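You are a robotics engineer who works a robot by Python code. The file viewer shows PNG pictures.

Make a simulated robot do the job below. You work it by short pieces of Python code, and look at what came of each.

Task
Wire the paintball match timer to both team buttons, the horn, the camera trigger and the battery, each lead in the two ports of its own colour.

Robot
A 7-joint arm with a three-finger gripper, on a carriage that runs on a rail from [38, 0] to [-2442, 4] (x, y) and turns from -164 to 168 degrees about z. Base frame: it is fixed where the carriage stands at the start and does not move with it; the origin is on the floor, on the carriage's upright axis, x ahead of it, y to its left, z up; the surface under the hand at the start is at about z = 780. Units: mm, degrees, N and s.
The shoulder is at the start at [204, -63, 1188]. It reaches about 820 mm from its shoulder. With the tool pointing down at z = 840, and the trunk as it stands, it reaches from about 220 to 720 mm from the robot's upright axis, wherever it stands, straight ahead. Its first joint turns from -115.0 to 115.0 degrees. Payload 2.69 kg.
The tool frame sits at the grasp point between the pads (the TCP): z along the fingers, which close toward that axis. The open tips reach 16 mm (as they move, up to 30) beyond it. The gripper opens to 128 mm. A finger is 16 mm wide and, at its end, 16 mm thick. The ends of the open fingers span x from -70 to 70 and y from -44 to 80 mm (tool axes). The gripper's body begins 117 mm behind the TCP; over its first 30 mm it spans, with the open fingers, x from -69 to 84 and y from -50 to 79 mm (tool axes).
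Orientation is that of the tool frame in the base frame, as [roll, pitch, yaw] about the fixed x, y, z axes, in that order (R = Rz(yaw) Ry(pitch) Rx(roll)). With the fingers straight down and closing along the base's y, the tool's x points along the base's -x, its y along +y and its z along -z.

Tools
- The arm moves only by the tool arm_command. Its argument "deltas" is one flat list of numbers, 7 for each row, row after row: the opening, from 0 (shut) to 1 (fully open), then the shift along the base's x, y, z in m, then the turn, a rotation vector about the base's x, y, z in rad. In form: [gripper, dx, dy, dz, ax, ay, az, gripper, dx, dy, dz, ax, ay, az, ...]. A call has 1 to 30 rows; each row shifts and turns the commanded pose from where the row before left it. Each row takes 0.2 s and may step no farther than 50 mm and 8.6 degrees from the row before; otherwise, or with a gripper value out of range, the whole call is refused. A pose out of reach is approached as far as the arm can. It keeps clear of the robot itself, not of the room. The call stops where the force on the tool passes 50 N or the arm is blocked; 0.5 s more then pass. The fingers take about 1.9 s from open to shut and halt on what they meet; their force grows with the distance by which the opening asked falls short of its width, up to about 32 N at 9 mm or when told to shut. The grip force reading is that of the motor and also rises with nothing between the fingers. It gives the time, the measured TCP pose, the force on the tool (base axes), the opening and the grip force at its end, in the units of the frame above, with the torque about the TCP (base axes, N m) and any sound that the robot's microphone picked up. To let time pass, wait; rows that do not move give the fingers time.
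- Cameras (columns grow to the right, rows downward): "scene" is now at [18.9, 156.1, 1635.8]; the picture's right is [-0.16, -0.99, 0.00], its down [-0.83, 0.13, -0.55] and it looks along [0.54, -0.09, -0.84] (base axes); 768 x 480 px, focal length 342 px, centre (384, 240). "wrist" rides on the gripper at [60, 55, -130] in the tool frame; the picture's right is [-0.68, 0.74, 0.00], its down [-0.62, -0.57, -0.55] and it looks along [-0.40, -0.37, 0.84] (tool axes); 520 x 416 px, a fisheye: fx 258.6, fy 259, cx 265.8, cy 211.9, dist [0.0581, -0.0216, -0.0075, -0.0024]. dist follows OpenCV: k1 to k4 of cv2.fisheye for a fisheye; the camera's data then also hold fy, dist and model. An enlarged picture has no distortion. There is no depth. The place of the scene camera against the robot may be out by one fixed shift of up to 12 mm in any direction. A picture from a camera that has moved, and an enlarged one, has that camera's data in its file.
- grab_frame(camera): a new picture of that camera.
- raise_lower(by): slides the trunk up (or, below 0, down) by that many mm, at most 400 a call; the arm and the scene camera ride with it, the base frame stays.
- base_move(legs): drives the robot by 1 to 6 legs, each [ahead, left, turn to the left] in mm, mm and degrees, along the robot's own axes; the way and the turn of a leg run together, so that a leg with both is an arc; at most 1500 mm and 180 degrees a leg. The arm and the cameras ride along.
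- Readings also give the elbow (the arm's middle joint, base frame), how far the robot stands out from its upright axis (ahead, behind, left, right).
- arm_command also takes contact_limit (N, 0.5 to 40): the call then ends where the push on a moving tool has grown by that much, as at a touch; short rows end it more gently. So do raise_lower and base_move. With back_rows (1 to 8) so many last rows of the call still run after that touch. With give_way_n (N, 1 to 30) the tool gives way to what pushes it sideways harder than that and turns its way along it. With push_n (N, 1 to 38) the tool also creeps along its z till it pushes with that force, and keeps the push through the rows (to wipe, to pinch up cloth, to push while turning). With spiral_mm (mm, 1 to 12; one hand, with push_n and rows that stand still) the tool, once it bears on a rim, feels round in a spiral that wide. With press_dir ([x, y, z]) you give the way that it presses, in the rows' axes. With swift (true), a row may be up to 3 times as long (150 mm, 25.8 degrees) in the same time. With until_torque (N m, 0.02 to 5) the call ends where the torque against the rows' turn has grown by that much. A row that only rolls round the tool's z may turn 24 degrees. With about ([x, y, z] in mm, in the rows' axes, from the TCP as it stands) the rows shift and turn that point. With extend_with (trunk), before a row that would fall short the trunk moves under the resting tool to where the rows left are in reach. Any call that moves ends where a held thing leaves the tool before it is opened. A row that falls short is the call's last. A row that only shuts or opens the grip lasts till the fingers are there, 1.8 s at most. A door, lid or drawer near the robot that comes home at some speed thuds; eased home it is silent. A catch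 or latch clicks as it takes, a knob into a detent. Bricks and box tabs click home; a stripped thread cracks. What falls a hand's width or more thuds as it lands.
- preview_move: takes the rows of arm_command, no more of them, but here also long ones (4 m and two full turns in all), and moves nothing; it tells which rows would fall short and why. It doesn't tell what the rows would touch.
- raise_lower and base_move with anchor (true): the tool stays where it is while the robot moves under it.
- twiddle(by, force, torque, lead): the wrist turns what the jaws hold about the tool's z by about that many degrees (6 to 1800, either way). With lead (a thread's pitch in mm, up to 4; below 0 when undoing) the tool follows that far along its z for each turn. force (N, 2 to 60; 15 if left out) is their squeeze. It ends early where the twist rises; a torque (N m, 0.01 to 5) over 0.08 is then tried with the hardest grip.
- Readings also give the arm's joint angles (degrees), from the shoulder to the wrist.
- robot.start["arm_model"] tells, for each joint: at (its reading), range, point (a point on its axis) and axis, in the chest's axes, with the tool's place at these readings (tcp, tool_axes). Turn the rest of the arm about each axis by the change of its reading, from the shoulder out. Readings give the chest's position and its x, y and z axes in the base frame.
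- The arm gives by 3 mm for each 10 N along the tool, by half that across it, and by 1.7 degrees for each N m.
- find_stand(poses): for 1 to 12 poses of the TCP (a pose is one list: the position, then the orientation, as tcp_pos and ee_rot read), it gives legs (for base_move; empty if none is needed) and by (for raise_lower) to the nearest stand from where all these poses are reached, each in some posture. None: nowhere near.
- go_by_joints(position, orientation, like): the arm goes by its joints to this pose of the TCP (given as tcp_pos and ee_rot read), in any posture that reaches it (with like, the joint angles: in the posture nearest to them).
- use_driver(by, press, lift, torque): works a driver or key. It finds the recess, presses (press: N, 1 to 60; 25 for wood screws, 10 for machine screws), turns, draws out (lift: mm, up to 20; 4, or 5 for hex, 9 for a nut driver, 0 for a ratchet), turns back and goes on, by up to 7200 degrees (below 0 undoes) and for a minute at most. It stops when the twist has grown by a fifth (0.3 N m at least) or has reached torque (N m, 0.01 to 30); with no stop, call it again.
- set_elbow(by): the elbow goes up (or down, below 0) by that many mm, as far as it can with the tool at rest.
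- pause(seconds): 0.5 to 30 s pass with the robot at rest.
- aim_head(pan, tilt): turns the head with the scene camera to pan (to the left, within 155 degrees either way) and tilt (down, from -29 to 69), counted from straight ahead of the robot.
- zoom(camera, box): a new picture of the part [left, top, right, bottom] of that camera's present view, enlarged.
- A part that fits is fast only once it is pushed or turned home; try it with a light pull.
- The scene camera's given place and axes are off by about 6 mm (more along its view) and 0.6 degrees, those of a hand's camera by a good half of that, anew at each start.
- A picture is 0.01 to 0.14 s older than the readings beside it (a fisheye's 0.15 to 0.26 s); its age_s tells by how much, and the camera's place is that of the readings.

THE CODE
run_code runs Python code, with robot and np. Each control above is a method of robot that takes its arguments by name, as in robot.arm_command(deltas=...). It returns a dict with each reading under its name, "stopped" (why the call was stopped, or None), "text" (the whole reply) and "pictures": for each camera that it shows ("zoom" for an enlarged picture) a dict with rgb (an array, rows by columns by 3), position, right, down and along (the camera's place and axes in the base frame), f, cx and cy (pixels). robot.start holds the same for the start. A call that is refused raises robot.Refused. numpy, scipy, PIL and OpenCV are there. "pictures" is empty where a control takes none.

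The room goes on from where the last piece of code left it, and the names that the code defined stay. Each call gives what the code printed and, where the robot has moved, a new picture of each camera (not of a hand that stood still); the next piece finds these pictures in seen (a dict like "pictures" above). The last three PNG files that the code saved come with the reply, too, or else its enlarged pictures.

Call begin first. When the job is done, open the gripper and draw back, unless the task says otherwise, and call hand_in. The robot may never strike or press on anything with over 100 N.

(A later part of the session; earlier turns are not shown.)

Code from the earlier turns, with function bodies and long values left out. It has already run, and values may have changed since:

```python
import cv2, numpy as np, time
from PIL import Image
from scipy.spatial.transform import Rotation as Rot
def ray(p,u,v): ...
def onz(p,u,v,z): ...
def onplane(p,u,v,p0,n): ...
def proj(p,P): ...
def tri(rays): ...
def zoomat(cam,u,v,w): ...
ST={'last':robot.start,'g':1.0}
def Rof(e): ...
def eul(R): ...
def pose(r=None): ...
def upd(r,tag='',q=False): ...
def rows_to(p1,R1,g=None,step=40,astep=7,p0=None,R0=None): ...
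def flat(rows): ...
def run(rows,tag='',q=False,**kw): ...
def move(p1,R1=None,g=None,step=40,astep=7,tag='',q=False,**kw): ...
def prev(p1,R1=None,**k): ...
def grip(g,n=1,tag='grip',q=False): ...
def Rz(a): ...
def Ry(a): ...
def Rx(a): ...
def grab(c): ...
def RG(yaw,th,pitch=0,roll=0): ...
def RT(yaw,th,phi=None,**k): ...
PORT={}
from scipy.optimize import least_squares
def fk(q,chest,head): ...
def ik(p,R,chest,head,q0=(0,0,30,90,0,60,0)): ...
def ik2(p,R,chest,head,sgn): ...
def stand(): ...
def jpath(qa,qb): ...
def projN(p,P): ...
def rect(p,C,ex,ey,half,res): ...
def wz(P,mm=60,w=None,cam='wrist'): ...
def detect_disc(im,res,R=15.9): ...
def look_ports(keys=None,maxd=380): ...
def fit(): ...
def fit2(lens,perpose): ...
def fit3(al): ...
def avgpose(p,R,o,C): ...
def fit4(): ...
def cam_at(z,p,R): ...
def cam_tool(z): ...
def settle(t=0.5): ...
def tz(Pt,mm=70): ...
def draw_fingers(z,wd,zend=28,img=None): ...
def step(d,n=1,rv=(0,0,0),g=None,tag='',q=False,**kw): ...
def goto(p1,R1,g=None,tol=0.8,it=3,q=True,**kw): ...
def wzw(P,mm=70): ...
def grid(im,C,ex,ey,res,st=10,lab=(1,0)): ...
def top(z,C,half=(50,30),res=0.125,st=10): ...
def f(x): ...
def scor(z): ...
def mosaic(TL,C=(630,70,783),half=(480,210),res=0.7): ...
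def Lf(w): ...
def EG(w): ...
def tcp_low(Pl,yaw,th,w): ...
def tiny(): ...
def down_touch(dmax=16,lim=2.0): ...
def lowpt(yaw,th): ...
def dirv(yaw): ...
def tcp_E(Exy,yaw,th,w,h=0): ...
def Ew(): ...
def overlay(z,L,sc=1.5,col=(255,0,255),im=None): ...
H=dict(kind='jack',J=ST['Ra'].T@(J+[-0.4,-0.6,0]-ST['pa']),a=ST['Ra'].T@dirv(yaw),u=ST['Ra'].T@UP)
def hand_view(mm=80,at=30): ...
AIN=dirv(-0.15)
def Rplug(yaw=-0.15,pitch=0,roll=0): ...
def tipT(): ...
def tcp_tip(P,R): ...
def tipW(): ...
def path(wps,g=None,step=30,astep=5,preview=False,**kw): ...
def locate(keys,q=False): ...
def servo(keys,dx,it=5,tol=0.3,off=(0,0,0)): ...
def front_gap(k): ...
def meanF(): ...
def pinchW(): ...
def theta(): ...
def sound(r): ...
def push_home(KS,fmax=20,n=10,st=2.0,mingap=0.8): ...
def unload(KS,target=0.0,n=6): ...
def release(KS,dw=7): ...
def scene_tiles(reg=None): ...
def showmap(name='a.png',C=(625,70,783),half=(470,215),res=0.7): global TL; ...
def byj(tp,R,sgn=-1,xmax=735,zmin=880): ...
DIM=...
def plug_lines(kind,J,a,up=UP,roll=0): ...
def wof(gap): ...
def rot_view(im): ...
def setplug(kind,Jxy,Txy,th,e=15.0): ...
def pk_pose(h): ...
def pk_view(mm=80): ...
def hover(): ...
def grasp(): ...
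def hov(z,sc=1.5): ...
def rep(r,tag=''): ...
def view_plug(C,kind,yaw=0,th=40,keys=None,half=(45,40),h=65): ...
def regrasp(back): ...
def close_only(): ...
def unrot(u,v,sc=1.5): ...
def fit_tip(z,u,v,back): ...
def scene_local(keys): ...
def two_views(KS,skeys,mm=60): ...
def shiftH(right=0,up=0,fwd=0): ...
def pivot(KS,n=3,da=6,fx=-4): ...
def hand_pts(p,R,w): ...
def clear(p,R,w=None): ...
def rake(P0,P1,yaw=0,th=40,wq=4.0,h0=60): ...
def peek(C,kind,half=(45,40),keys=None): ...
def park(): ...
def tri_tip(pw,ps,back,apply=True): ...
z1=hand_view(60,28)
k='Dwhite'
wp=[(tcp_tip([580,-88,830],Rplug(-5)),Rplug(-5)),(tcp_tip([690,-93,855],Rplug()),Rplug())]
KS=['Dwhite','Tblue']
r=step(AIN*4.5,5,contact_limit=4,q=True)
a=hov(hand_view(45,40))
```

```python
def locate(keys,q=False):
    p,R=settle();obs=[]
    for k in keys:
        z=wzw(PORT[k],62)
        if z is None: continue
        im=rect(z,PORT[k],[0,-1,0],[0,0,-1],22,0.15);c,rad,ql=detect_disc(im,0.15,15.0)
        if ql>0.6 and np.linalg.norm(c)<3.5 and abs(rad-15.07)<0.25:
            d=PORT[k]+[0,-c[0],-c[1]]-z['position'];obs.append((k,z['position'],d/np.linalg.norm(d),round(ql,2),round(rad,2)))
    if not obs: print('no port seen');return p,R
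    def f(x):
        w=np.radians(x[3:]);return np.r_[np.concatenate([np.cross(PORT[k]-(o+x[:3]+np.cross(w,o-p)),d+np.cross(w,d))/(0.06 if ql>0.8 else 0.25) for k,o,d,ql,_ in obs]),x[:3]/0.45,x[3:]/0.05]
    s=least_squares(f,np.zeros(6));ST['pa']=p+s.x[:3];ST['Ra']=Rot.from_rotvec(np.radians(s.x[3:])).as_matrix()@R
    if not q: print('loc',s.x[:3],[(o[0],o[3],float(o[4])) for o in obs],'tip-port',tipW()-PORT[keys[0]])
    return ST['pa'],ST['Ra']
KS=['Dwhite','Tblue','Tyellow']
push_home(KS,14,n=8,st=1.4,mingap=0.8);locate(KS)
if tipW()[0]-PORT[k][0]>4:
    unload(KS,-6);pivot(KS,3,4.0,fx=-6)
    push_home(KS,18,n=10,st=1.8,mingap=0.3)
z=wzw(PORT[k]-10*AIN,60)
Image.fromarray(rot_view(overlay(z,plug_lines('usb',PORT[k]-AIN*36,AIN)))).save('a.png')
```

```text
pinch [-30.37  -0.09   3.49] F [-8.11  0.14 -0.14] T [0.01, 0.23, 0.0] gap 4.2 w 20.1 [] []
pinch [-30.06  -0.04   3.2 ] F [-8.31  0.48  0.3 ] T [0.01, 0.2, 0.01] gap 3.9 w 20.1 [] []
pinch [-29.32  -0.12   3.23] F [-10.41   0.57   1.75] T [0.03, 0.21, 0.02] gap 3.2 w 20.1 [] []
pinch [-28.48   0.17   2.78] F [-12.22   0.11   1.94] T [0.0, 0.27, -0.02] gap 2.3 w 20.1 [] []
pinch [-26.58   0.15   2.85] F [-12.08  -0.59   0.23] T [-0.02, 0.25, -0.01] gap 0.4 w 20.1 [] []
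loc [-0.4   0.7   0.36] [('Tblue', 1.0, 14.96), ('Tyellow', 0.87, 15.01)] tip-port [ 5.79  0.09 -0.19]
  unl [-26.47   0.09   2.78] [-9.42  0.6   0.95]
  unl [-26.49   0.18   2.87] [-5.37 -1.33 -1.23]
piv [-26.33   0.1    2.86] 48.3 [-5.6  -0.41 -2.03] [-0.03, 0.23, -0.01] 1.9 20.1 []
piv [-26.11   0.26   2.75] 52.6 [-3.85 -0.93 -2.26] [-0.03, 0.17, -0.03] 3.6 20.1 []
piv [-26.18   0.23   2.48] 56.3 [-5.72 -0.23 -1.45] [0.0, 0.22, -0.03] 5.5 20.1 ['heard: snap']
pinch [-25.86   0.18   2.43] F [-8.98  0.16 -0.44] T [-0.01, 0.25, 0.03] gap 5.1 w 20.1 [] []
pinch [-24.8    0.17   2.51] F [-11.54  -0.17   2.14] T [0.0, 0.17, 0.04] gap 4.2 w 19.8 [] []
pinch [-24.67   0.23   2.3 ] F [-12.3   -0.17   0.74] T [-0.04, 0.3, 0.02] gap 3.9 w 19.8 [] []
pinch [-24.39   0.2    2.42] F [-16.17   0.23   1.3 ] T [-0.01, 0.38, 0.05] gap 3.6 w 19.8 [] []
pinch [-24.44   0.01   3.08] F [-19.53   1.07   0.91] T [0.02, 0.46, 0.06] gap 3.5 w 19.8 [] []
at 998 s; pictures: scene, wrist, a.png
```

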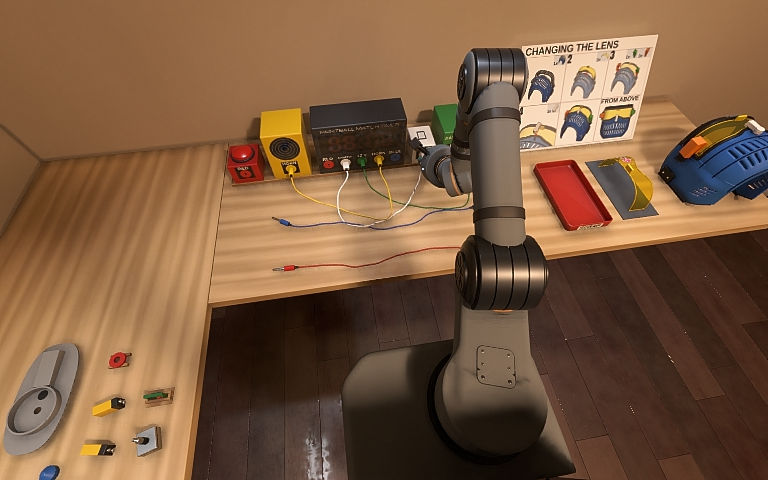

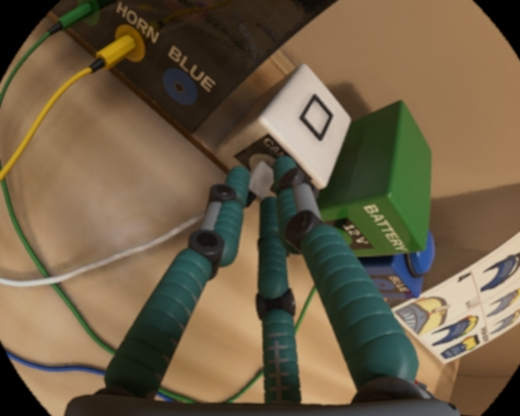

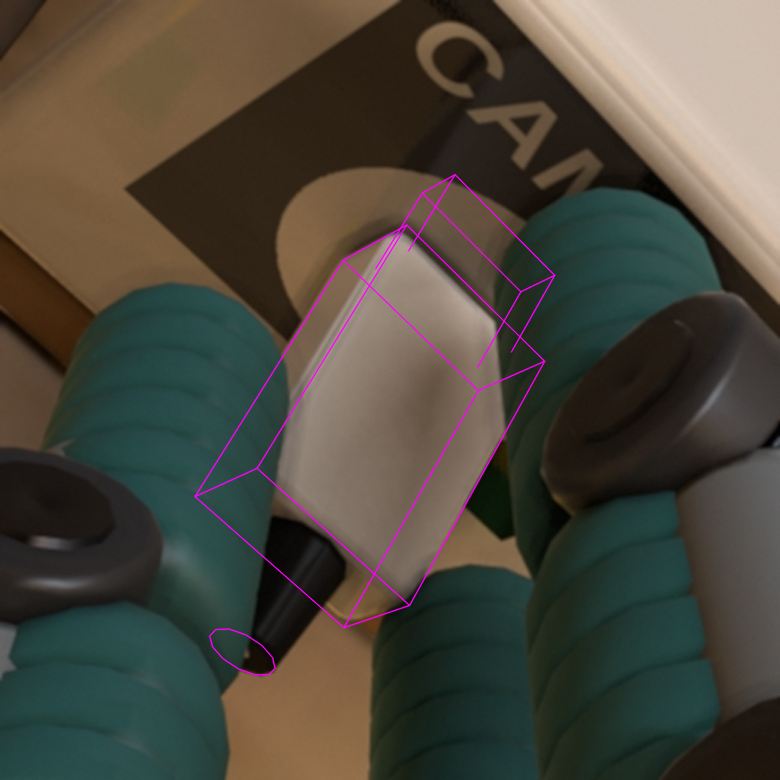

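```python
unload(KS,2.0);unload(KS,0);release(KS,dw=7)
park();showmap()
```

```text
unl [-24.43   0.07   3.3 ] [-7.91 -0.76 -2.07]
  unl [-24.5   -0.05   3.29] [-2.36 -0.77 -2.13]
  unl [-24.57  -0.02   3.45] [ 0.73 -1.8  -2.75]
  unl [-24.09   0.16   2.71] [ 1.12 -0.95 -1.05]
open [-0.16 -0.18 -0.3 ] 2.9
byj [ 50.   0.  36. 107. -87. -38. 158.] 0.0 min [ 618.56 -401.15  969.99] max [ 620.43 -398.06  970.28]
[49.9, 0.0, 36.0, 107.6, -85.5, -38.2, 156.1] [620.9, -400.1, 969.9]
at 1016 s; pictures: scene, wrist, a.png
```

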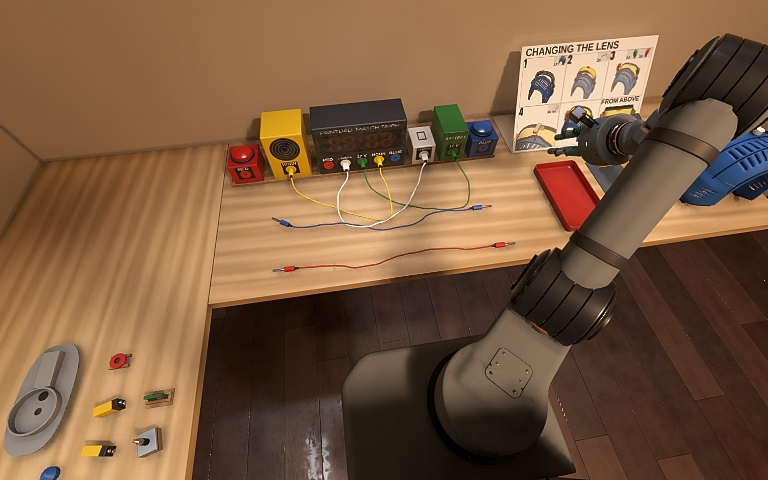

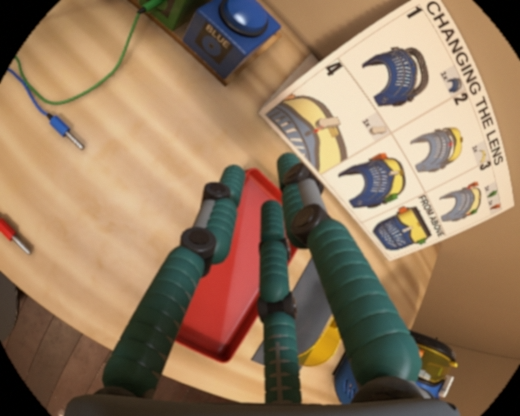

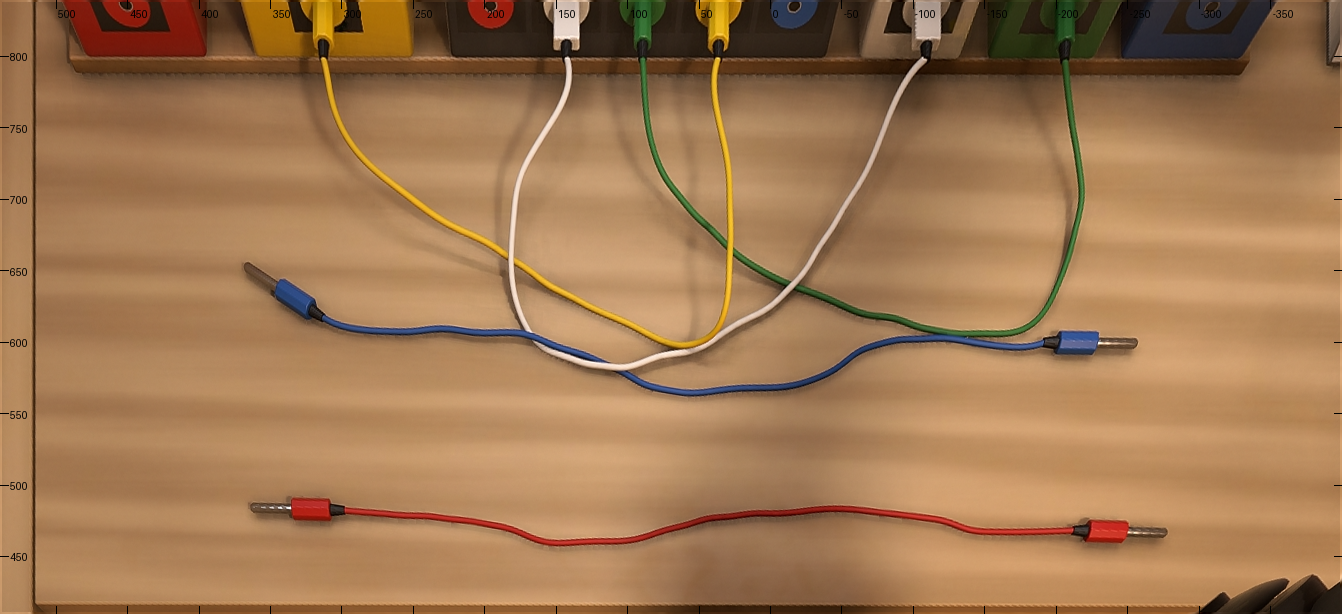

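```python
path([([640,50,970],RT(20,45)),([610,260,930],RT(55,40))],q=True,g=0.2)
goto(tcp_E([655,295],57,39,26,60),RT(57,39),it=0);peek([636,338],'jack',half=(42,35))
```

```text
cam [ 578.63  286.67 1009.67] [-17.9, 2.0, 44.4, 118.2, -53.6, -32.3, 122.9]
at 1023 s; pictures: scene, wrist, a.png
```

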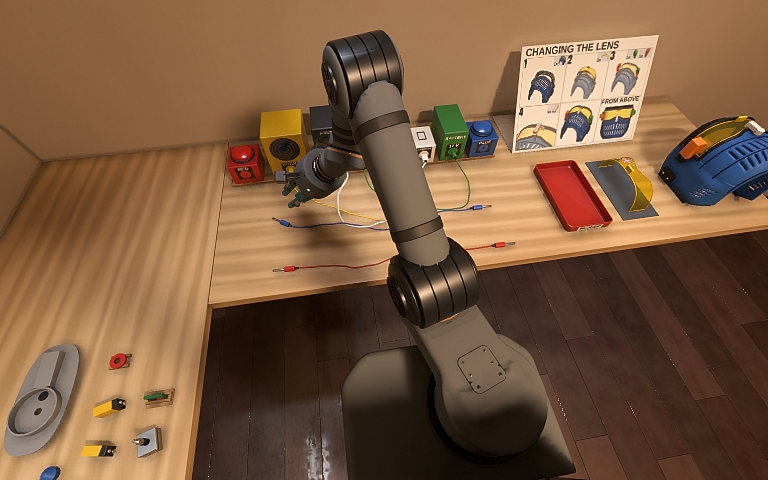

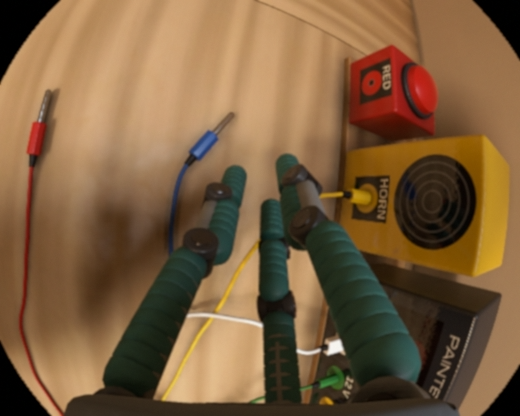

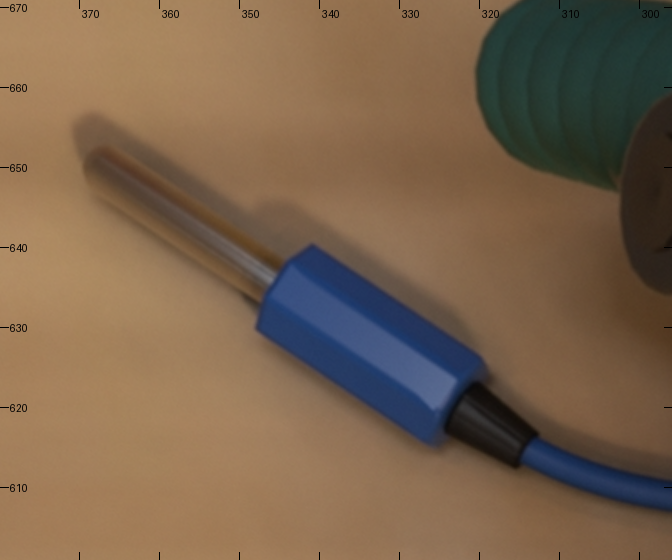

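```python
DIM['jack']['h']=6.0
setplug('jack',[614.8,314.0],[651.3,368.7],37,15.0)
hover()
z0=grasp()
step([0,0,5],4,q=True);settle(1);print(ST['last']['gripper_width'])
locate(['Dred','Dyellow']);two_views(KS,['Tred','Dred'],75)
```

```text
len 65.75971411130068 yaw 56.28576723736237 J [614.87 314.11 785.8 ]
at [617.47 316.6  833.12] err [ 0.16 -1.17  0.55] [0.16 0.13 0.14]
[-25.5, 5.0, 49.6, 120.8, -35.9, -34.3, 109.6]
touch True [622.71 325.74 784.91]
pre [-0.15 -1.89  2.43] 19.1
closed w 15.8 F [-0.05 -0.45 -0.07] E along/left/z 15.119477439978338 -0.8147881083052672 5.219888508580084
15.8
loc [-0.26 -0.87  0.22] [('Dred', 1.0, 15.06), ('Dyellow', 0.86, 15.06)] tip-port [-136.43  -65.85  -38.42]
scene fix [-0.08  0.06 -0.06] [('Dred', 0.99)]
at 1047 s; pictures: scene, wrist, a.png
```

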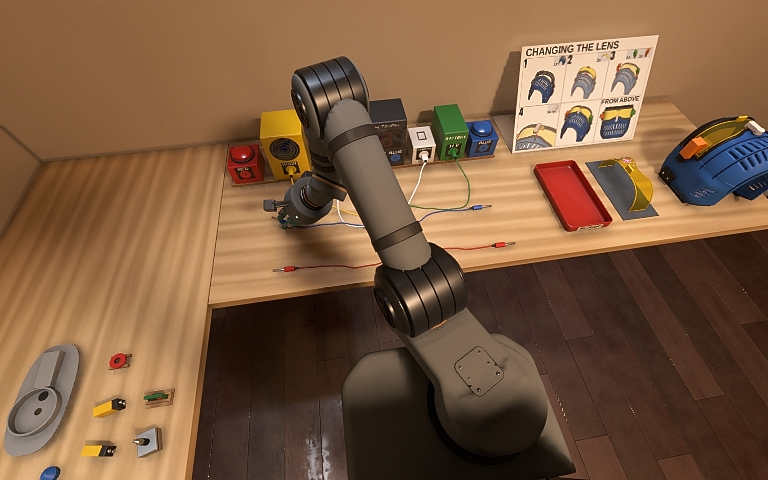

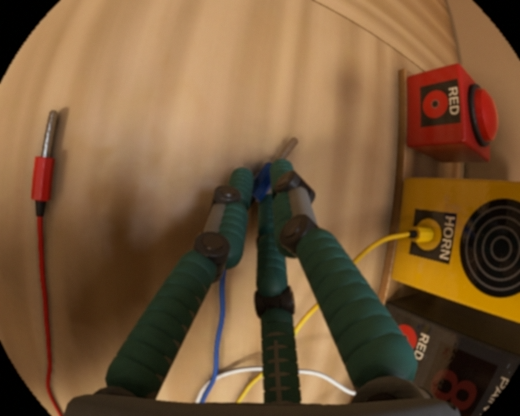

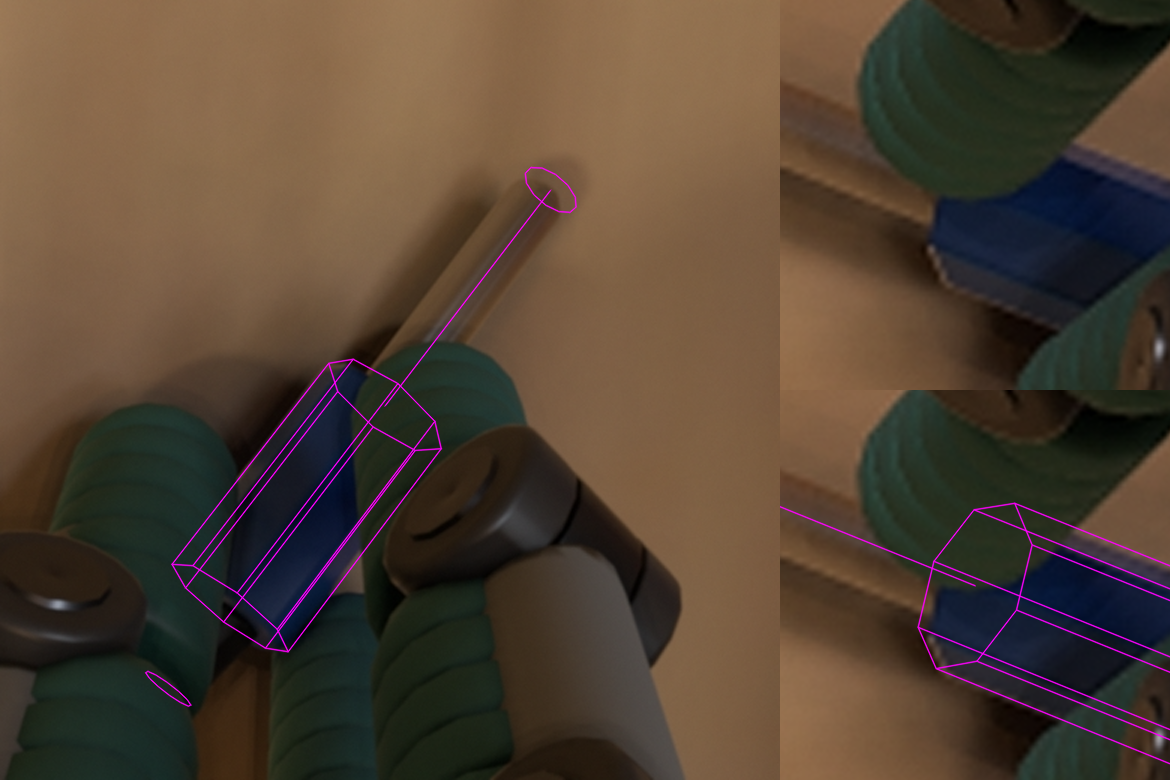

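```python
shiftH(-0.5,-0.2,-0.5)
k='Tblue';KS=['Tblue','Tyellow','Tgreen','Twhite','Dwhite']
wp=[(tcp_tip([670,345,860],Rplug(50)),Rplug(50)),(tcp_tip([715,220,905],Rplug(20)),Rplug(20)),(tcp_tip([730,30,895],Rplug()),Rplug()),(tcp_tip(PORT[k]-40*AIN+[0,0,20],Rplug()),Rplug())]
path(wp,preview=True);print([clear(*w_) for w_ in wp])
r=path(wp,step=12,astep=3.5,contact_limit=4);print(r['joint angles'],r['stopped']);settle();print(meanF())
Image.fromarray(hov(hand_view(75,40))).save('a.png')
```

```text
18 every row is in reach
[(131.0, 0), (96.5, 0), (83.7, 0), (66.0, 0)]
 p [686.4, -6.0, 874.6] F [0.4, -0.2, -0.7] w 15.8 stop None []
[-17.3, 28.2, 39.3, 129.8, -7.8, -30.3, 102.9] None
[-0.1   0.09 -0.29]
at 1068 s; pictures: scene, wrist, a.png
```

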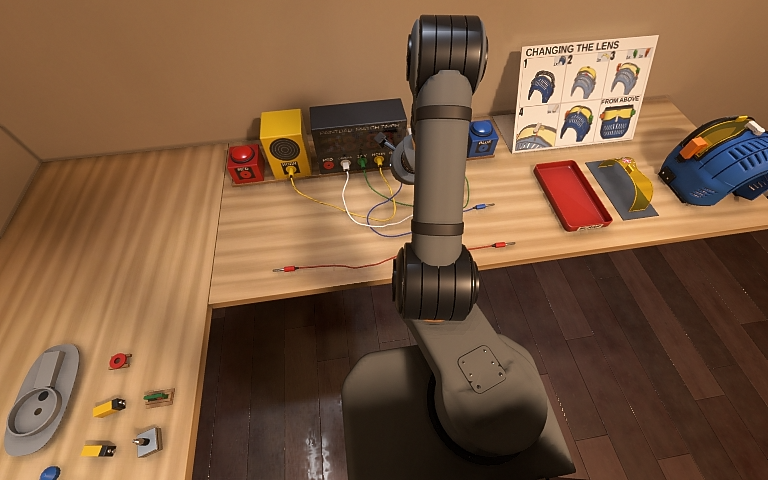

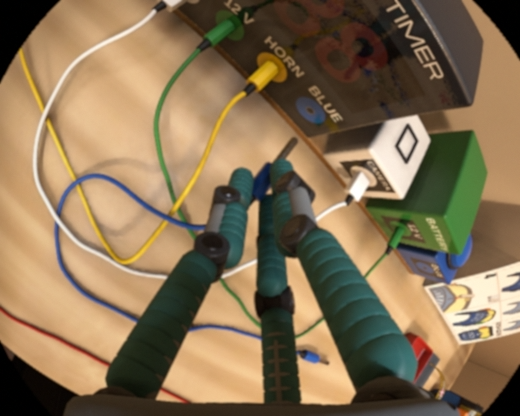

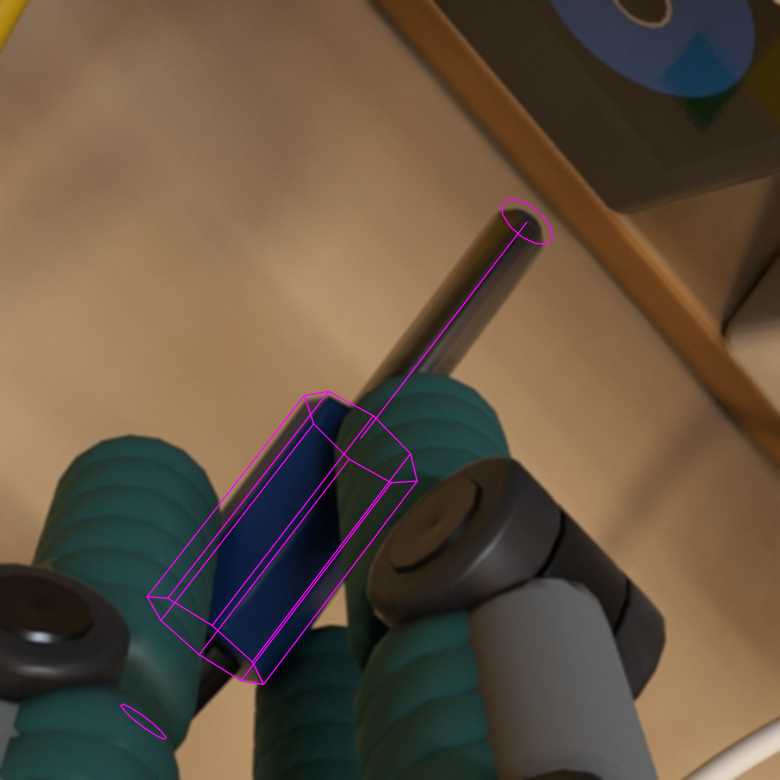

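```python
def jack_in(KS):
    k=KS[0]
    goto(tcp_tip(PORT[k]-20*AIN,Rplug()),Rplug(),it=1,step=10)
    servo(KS,-9,2,tol=0.6);servo(KS,-3,5,tol=0.4);a=hov(hand_view(55,58))
    r=step(AIN*12,12,contact_limit=4,q=True);locate(KS);print(r['stopped'],meanF())
    ok=tipW()[0]-PORT[k][0]>5
    if ok:
        step(AIN*9+np.clip([0,meanF()[1]*0.2,meanF()[2]*0.25],-0.6,0.6),9,contact_limit=10,q=True);locate(KS);print(meanF(),front_gap(k))
        push_home(KS,16,n=9,st=2.0,mingap=3.0)
    Image.fromarray(np.hstack([a,hov(hand_view(60,36))])).save('a.png');return ok
def jack_home(KS):
    k=KS[0]
    unload(KS,-3);pivot(KS,4,5.3,fx=-3)
    push_home(KS,17,n=12,st=2.0,mingap=0.3)
    z=wzw(PORT[k]-10*AIN,60)
    Image.fromarray(rot_view(overlay(z,plug_lines('jack',PORT[k]-AIN*36,AIN)))).save('a.png')
KS=['Tblue','Tyellow','Tgreen']
jack_in(KS)
```

```text
err [ 9.93  0.48 -0.05] [0.0, 0.0, -0.5]
  err [-0.37 -0.55 -0.53] [0.4, 0.6, -0.2]
axis [57.3  -0.24  0.11]
  err [ 5.64 -0.55 -0.55] [0.5, -0.2, 0.4]
  err [-0.6  -1.04  0.4 ] [-0.8, 0.9, -0.2]
  err [ 0.67 -0.19  0.22] [0.2, -0.2, -0.2]
axis [57.3   0.16 -0.04]
loc [0.45 0.73 0.3 ] [('Tblue', 0.93, 15.12), ('Tyellow', 0.85, 15.16), ('Tgreen', 0.8, 15.13)] tip-port [ 7.23 -0.12 -0.19]
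None [-0.68  0.67  0.35]
loc [-0.52  0.2  -0.46] [('Tblue', 0.8, 14.97), ('Tyellow', 0.86, 15.01), ('Tgreen', 0.8, 14.95)] tip-port [15.34 -0.02 -0.24]
[-3.29  0.97 -0.23] 9.29138009924751
pinch [-34.17  -0.96  -0.01] F [-4.81  2.46  0.85] T [0.05, 0.13, 0.09] gap 7.7 w 15.8 [] []
pinch [-33.57  -0.78   0.1 ] F [-6.78  1.37  0.66] T [0.08, 0.13, 0.09] gap 7.0 w 15.8 [] []
pinch [-32.74  -0.63   0.47] F [-8.23  0.95  1.18] T [0.01, 0.15, 0.03] gap 6.2 w 15.8 [] []
pinch [-32.19  -0.57   0.19] F [-9.98  1.33  2.15] T [0.04, 0.21, 0.04] gap 5.6 w 15.8 [] []
pinch [-31.69  -0.57   0.07] F [-12.13   1.31   2.12] T [0.05, 0.21, 0.04] gap 5.0 w 15.8 [] []
pinch [-28.22  -0.47   0.14] F [-9.82  0.47  0.07] T [0.03, 0.28, 0.02] gap 1.5 w 15.8 [] []
at 1099 s; pictures: scene, wrist, a.png
```

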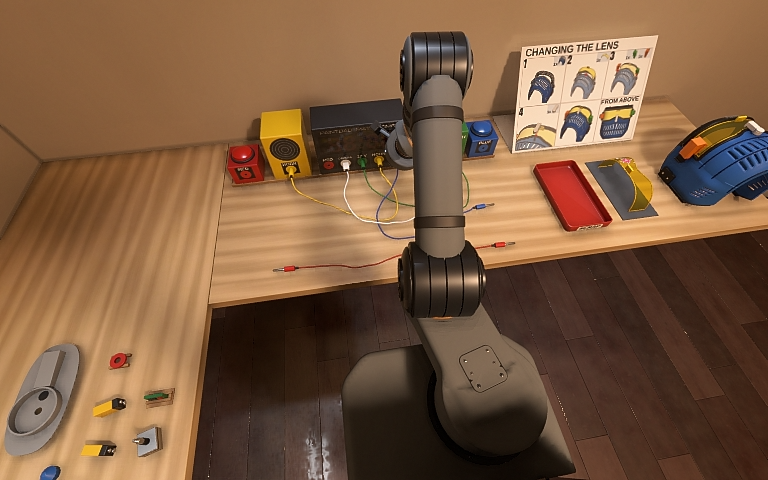

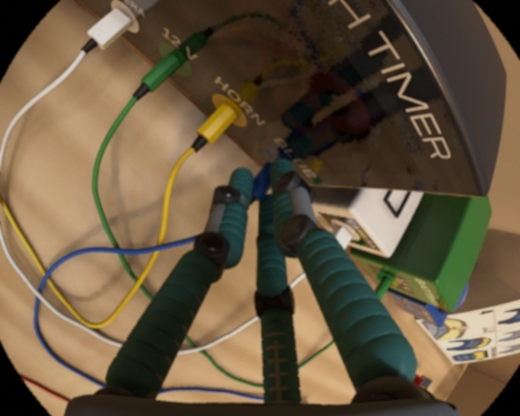

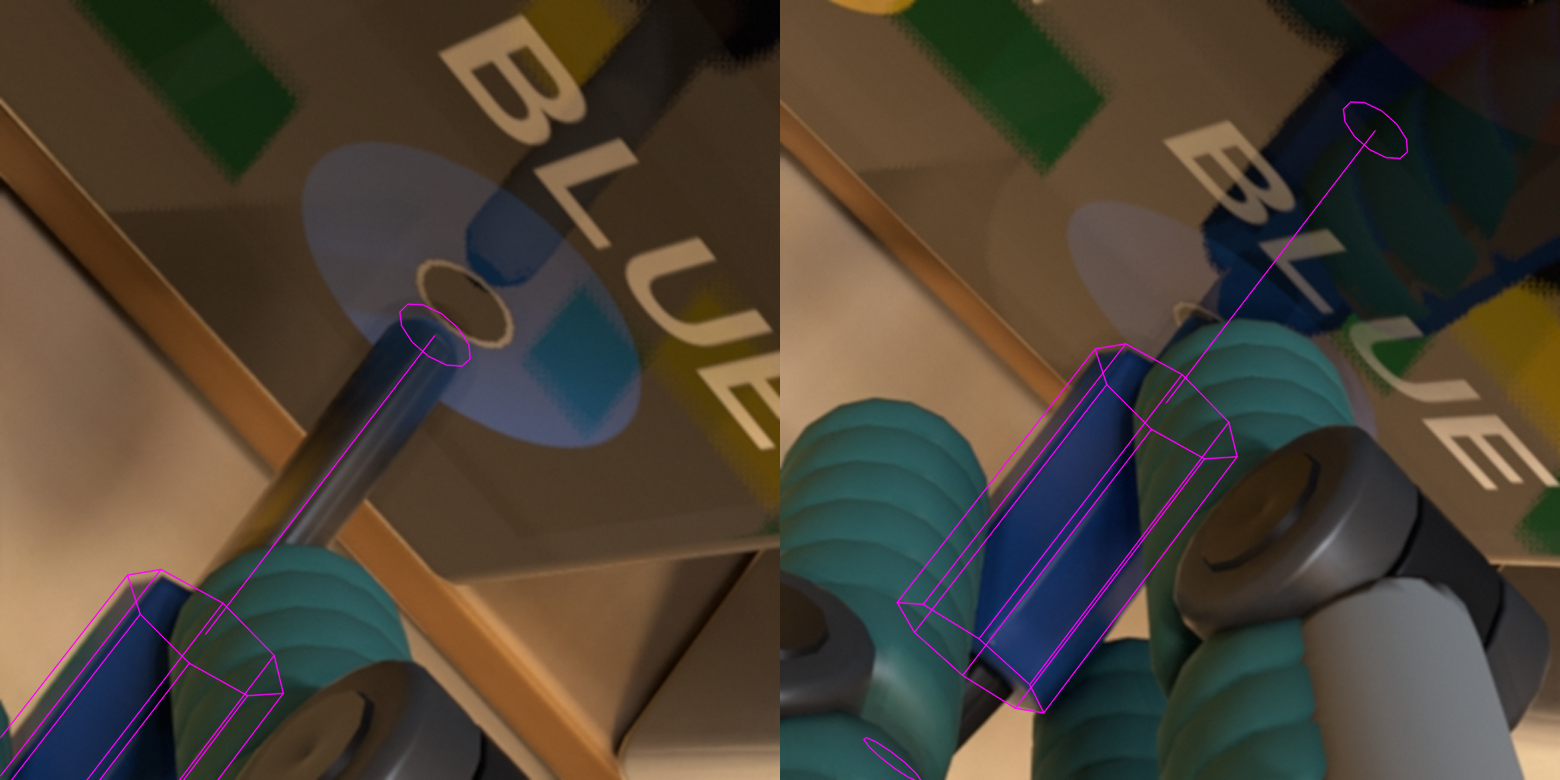

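```python
jack_home(KS)
```

```text
unl [-28.34  -0.37   0.42] [-5.2   0.56 -0.72]
  unl [-28.3   -0.41   0.36] [-3.48  0.25 -0.64]
piv [-27.8   -0.04   0.91] 41.5 [-4.31  0.33 -1.89] [-0.02, 0.2, -0.02] 2.9 15.8 []
piv [-27.67   0.06  -0.06] 46.9 [-3.79  0.3  -0.92] [0.02, 0.14, 0.03] 4.8 15.8 []
piv [-27.88   0.13   1.04] 52.2 [-2.6  -0.33 -2.35] [-0.02, 0.15, -0.04] 7.2 15.8 []
piv [-27.98   0.09   1.68] 57.6 [-3.05  0.8  -2.49] [0.02, 0.18, 0.0] 9.7 15.8 []
pinch [-27.83   0.2    1.59] F [-7.44 -0.23 -0.94] T [0.03, 0.17, 0.01] gap 9.5 w 15.8 [] []
pinch [-27.1    0.15   1.56] F [-9.66  0.01  0.08] T [0.0, 0.15, 0.02] gap 8.8 w 15.8 [] []
pinch [-25.4    0.26   1.54] F [-9.86 -1.   -0.13] T [-0.01, 0.19, -0.02] gap 7.0 w 15.8 [] []
pinch [-22.48   0.18   1.36] F [-9.34  0.05 -0.34] T [0.01, 0.21, -0.06] gap 4.1 w 15.8 [] ['heard: snap']
pinch [-21.05   0.11   1.11] F [-11.43   0.25   0.39] T [0.0, 0.14, 0.0] gap 2.7 w 15.8 [] []
pinch [-21.07   0.12   1.17] F [-14.63   0.51   0.47] T [0.05, 0.2, 0.01] gap 2.6 w 15.8 [] []
pinch [-21.09   0.06   1.16] F [-16.31   0.63   0.79] T [-0.02, 0.24, 0.07] gap 2.6 w 15.8 [] []
pinch [-21.01   0.08   1.09] F [-20.31   0.13  -0.15] T [0.0, 0.41, 0.02] gap 2.4 w 15.8 [] []
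at 1129 s; pictures: scene, wrist, a.png
```

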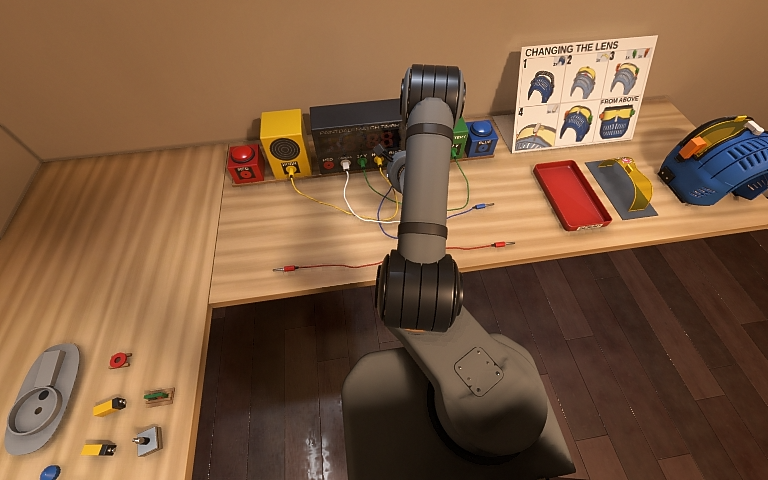

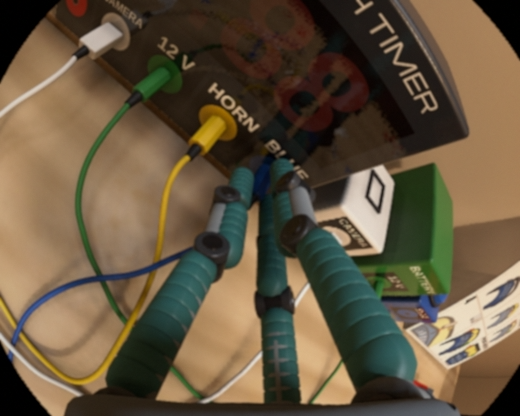

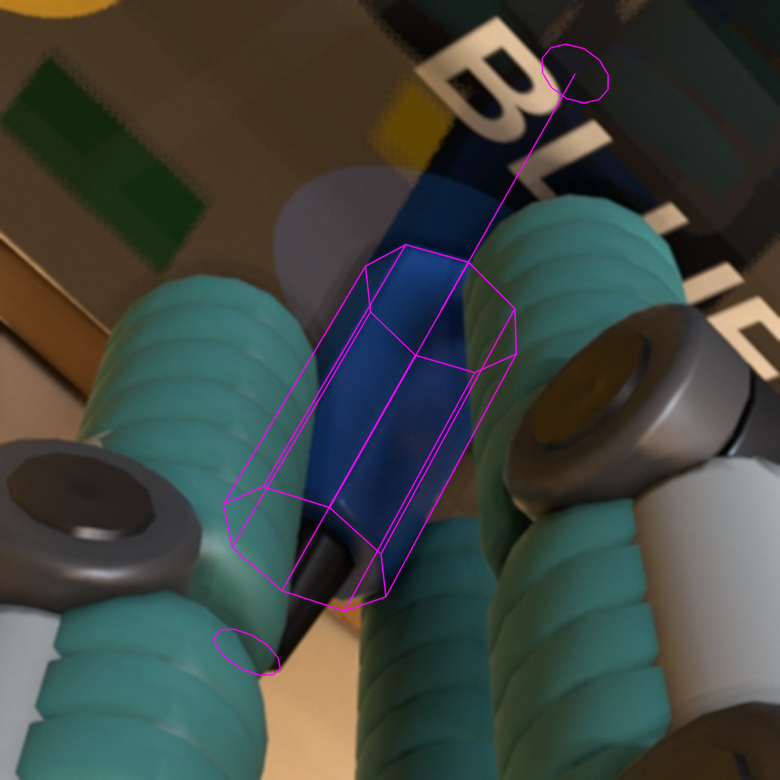

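```python
unload(KS,2.0);unload(KS,0);release(KS,dw=7)
park();showmap()
```

```text
unl [-21.31   0.06   1.22] [-10.43   0.06  -1.8 ]
  unl [-20.85   0.04   0.87] [ 0.99 -0.2  -3.57]
open [-0.47  0.07  0.29] 1.4
byj [ 50.   0.  36. 107. -87. -38. 158.] 0.0 min [ 620.   -401.64  966.97] max [ 623.8 -400.   970. ]
[48.1, 2.7, 36.1, 107.2, -86.4, -39.0, 157.0] [620.2, -401.3, 970.9]
at 1143 s; pictures: scene, wrist, a.png
```

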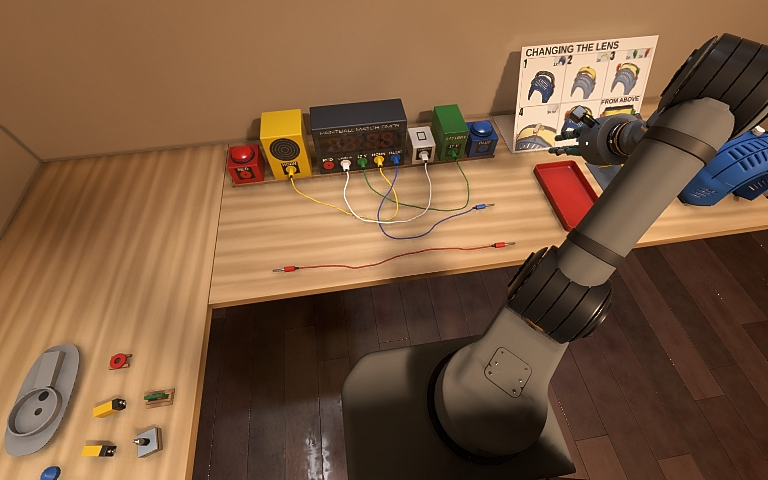

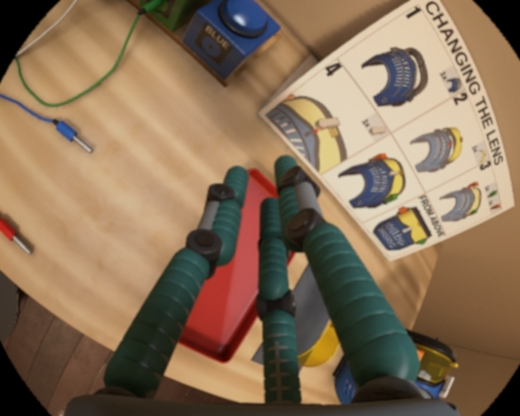

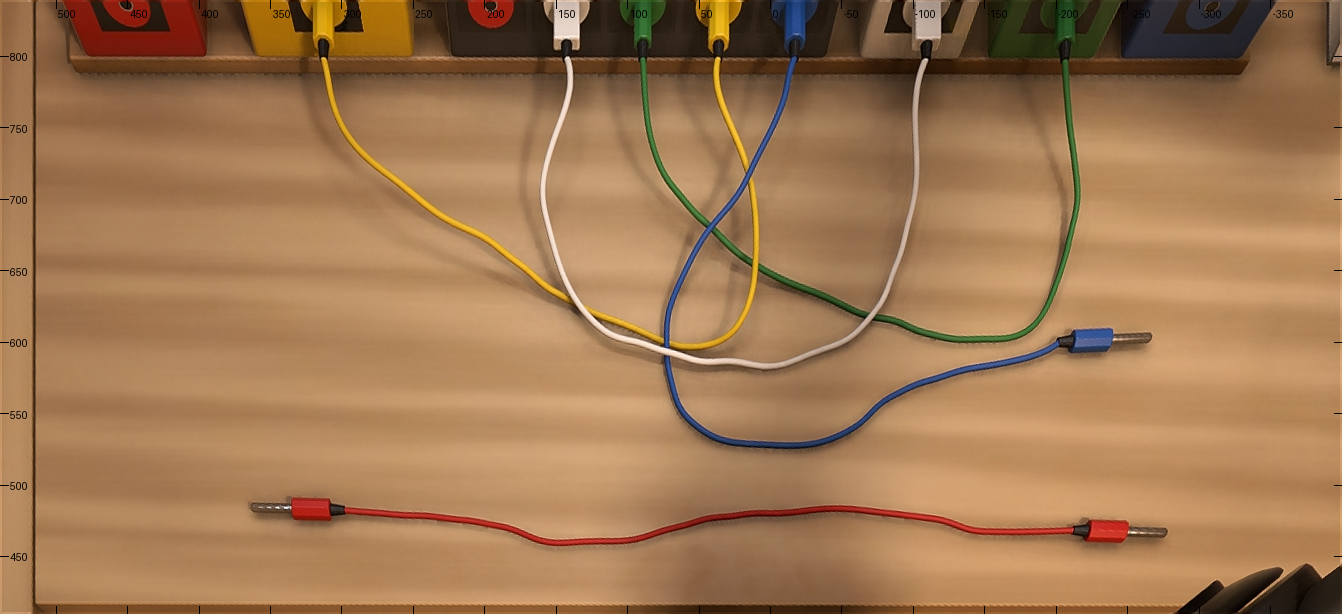

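```python
path([([620,-100,960],RT(0,45)),([590,-170,920],RT(-85,37))],q=True,g=0.2);print(ST['last']['joint angles'])
goto(tcp_E([560,-205],-87,37,26,60),RT(-87,37),it=0);peek([602,-230],'jack',half=(45,35))
```

```text
[-28.0, 40.3, 38.9, 110.3, 126.2, -45.0, 49.9]
cam [ 617.06 -160.55 1014.83] [-29.6, 47.5, 44.4, 113.8, 110.2, -40.1, 62.8]
at 1151 s; pictures: scene, wrist, a.png
```

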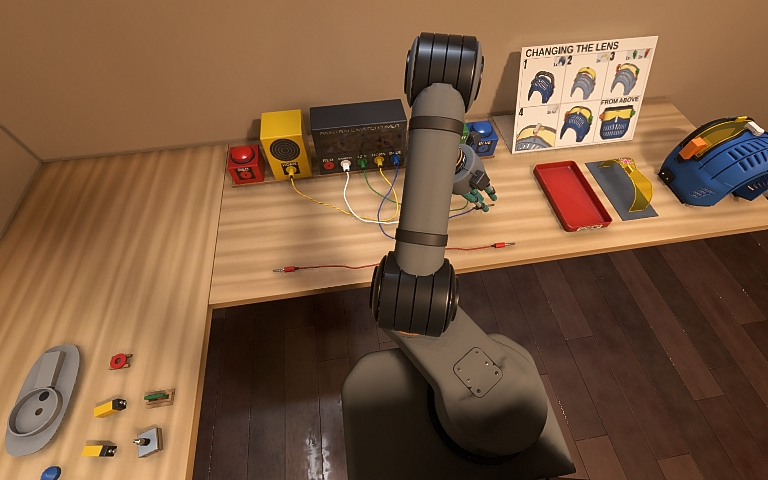

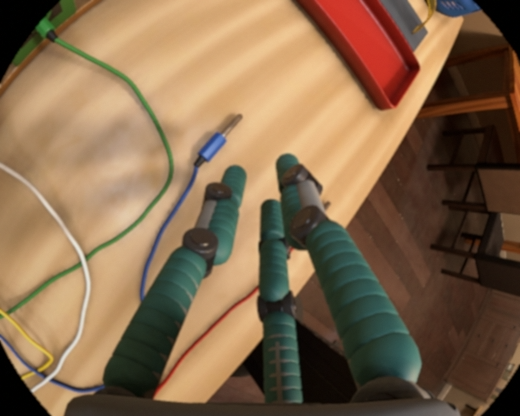

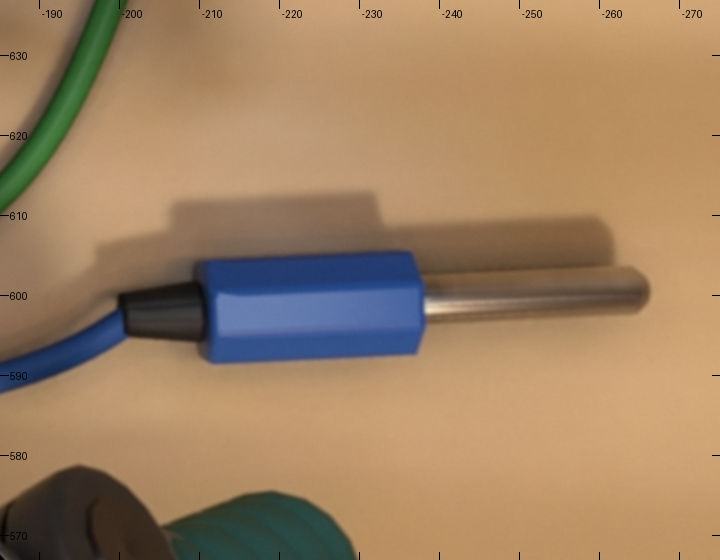

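```python
setplug('jack',[597.7,-200.5],[600.7,-266.3],37,14.8)
hover()
z0=grasp()
step([0,0,5],4,q=True);settle(1);print(ST['last']['gripper_width'])
z1=hand_view(75,36);Image.fromarray(hov(z1)).save('a.png')
```

```text
len 65.86835355464717 yaw -87.38953820020942 J [ 597.71 -200.68  785.8 ]
at [ 597.21 -204.24  832.58] err [-0.69  0.64  0.  ] [-0.03  0.2  -0.03]
[-26.1, 42.3, 55.1, 102.8, 112.3, -41.2, 63.2]
touch True [ 597.65 -215.19  785.46]
pre [-0.03  0.36  2.24] 19.1
closed w 15.6 F [-0.32  0.01  1.08] E along/left/z 15.429793157911885 -0.2727847983400276 4.820657816285461
15.6
at 1174 s; pictures: scene, wrist, a.png
```

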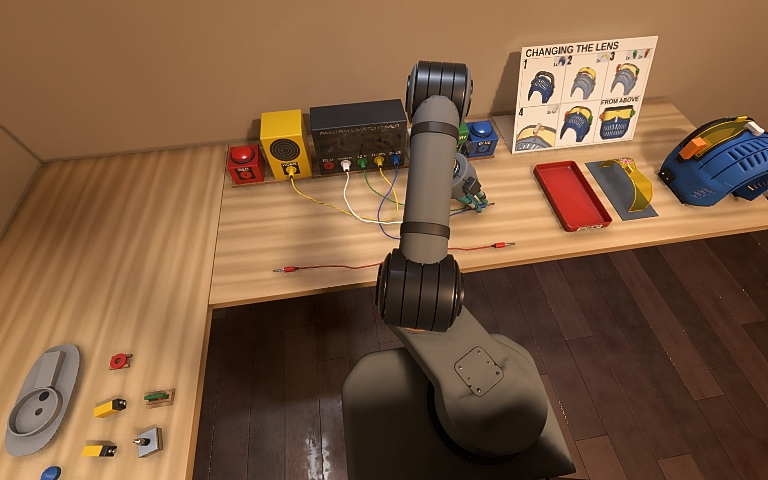

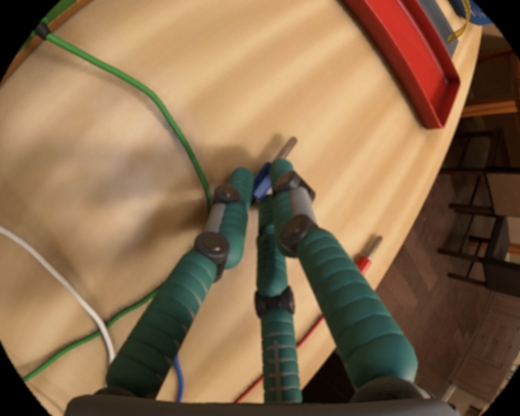

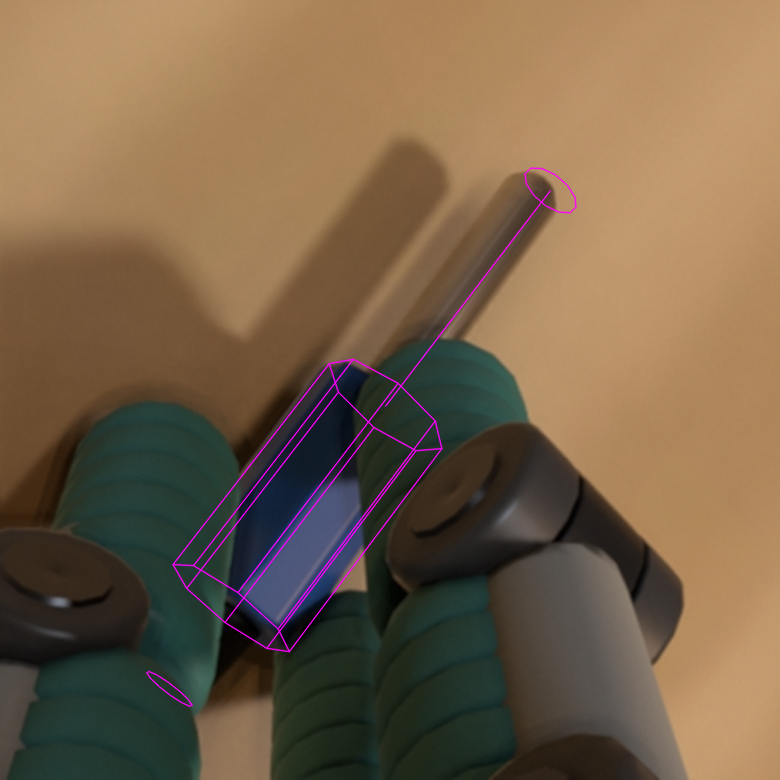

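```python
def two_views(KS,skeys,mm=60,at=36):
    zw=hand_view(mm,at);s,x=scene_local(skeys)
    Jw=ST['pa']+ST['Ra']@H['J'];aw=ST['Ra']@H['a'];uw=ST['Ra']@H['u']
    z=scor(wz(Jw+at*aw,130,s,'scene'));z['position']=z['position']+x
    c=proj(z,Jw+at*aw);im=overlay(z,plug_lines(H['kind'],Jw,aw,uw),3.0);raw=cv2.resize(z['rgb'],None,fx=3,fy=3,interpolation=cv2.INTER_CUBIC)
    l=int(np.clip(c[0]*3-195,0,im.shape[1]-390));t=int(np.clip(c[1]*3-195,0,im.shape[0]-390))
    Image.fromarray(np.hstack([hov(zw),np.vstack([raw[t:t+390,l:l+390],im[t:t+390,l:l+390]])])).save('a.png');ST['zw']=zw;ST['zs']=z;ST['zs_off']=(l,t)
shiftH(-0.8,-0.6,0)
k='Dblue';KS=['Dblue','Dgreen','Dwhite']
wp=[(tcp_tip([610,-300,830],Rplug(-80)),Rplug(-80)),(tcp_tip([690,-315,850],Rplug(-35)),Rplug(-35)),(tcp_tip(PORT[k]-35*AIN+[0,-3,5],Rplug()),Rplug())]
path(wp,preview=True);print([clear(*w_) for w_ in wp])
r=path(wp,step=12,astep=3.5,contact_limit=4);print(r['joint angles'],r['stopped'])
r=upd(robot.set_elbow(by=80),q=True);print(r['joint angles'])
goto(tcp_tip(PORT[k]-20*AIN,Rplug()),Rplug(),it=1,step=10);locate(KS);print(meanF())
two_views(KS,['Dblue','Dgreen','Dwhite'],55,60)
```

```text
19 every row is in reach
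[(116.3, 16), (118.3, 0), (61.9, 0)]
 p [694.3, -284.3, 862.9] F [0.2, -0.5, -0.2] w 15.6 stop None []
[-43.2, 93.6, 73.9, 42.6, 26.2, 53.3, 1.3] None
[-40.0, 90.3, 74.8, 48.4, 32.8, 47.3, -3.4]
loc [-0.33 -0.12 -0.39] [('Dblue', 1.0, 15.02), ('Dgreen', 0.85, 15.01)] tip-port [-18.86   0.41   0.07]
[-0.44 -0.33 -0.51]
scene fix [-0.08 -0.03 -0.1 ] [('Dblue', 0.72), ('Dgreen', 0.86), ('Dwhite', 0.78)]
at 1189 s; pictures: scene, wrist, a.png
```

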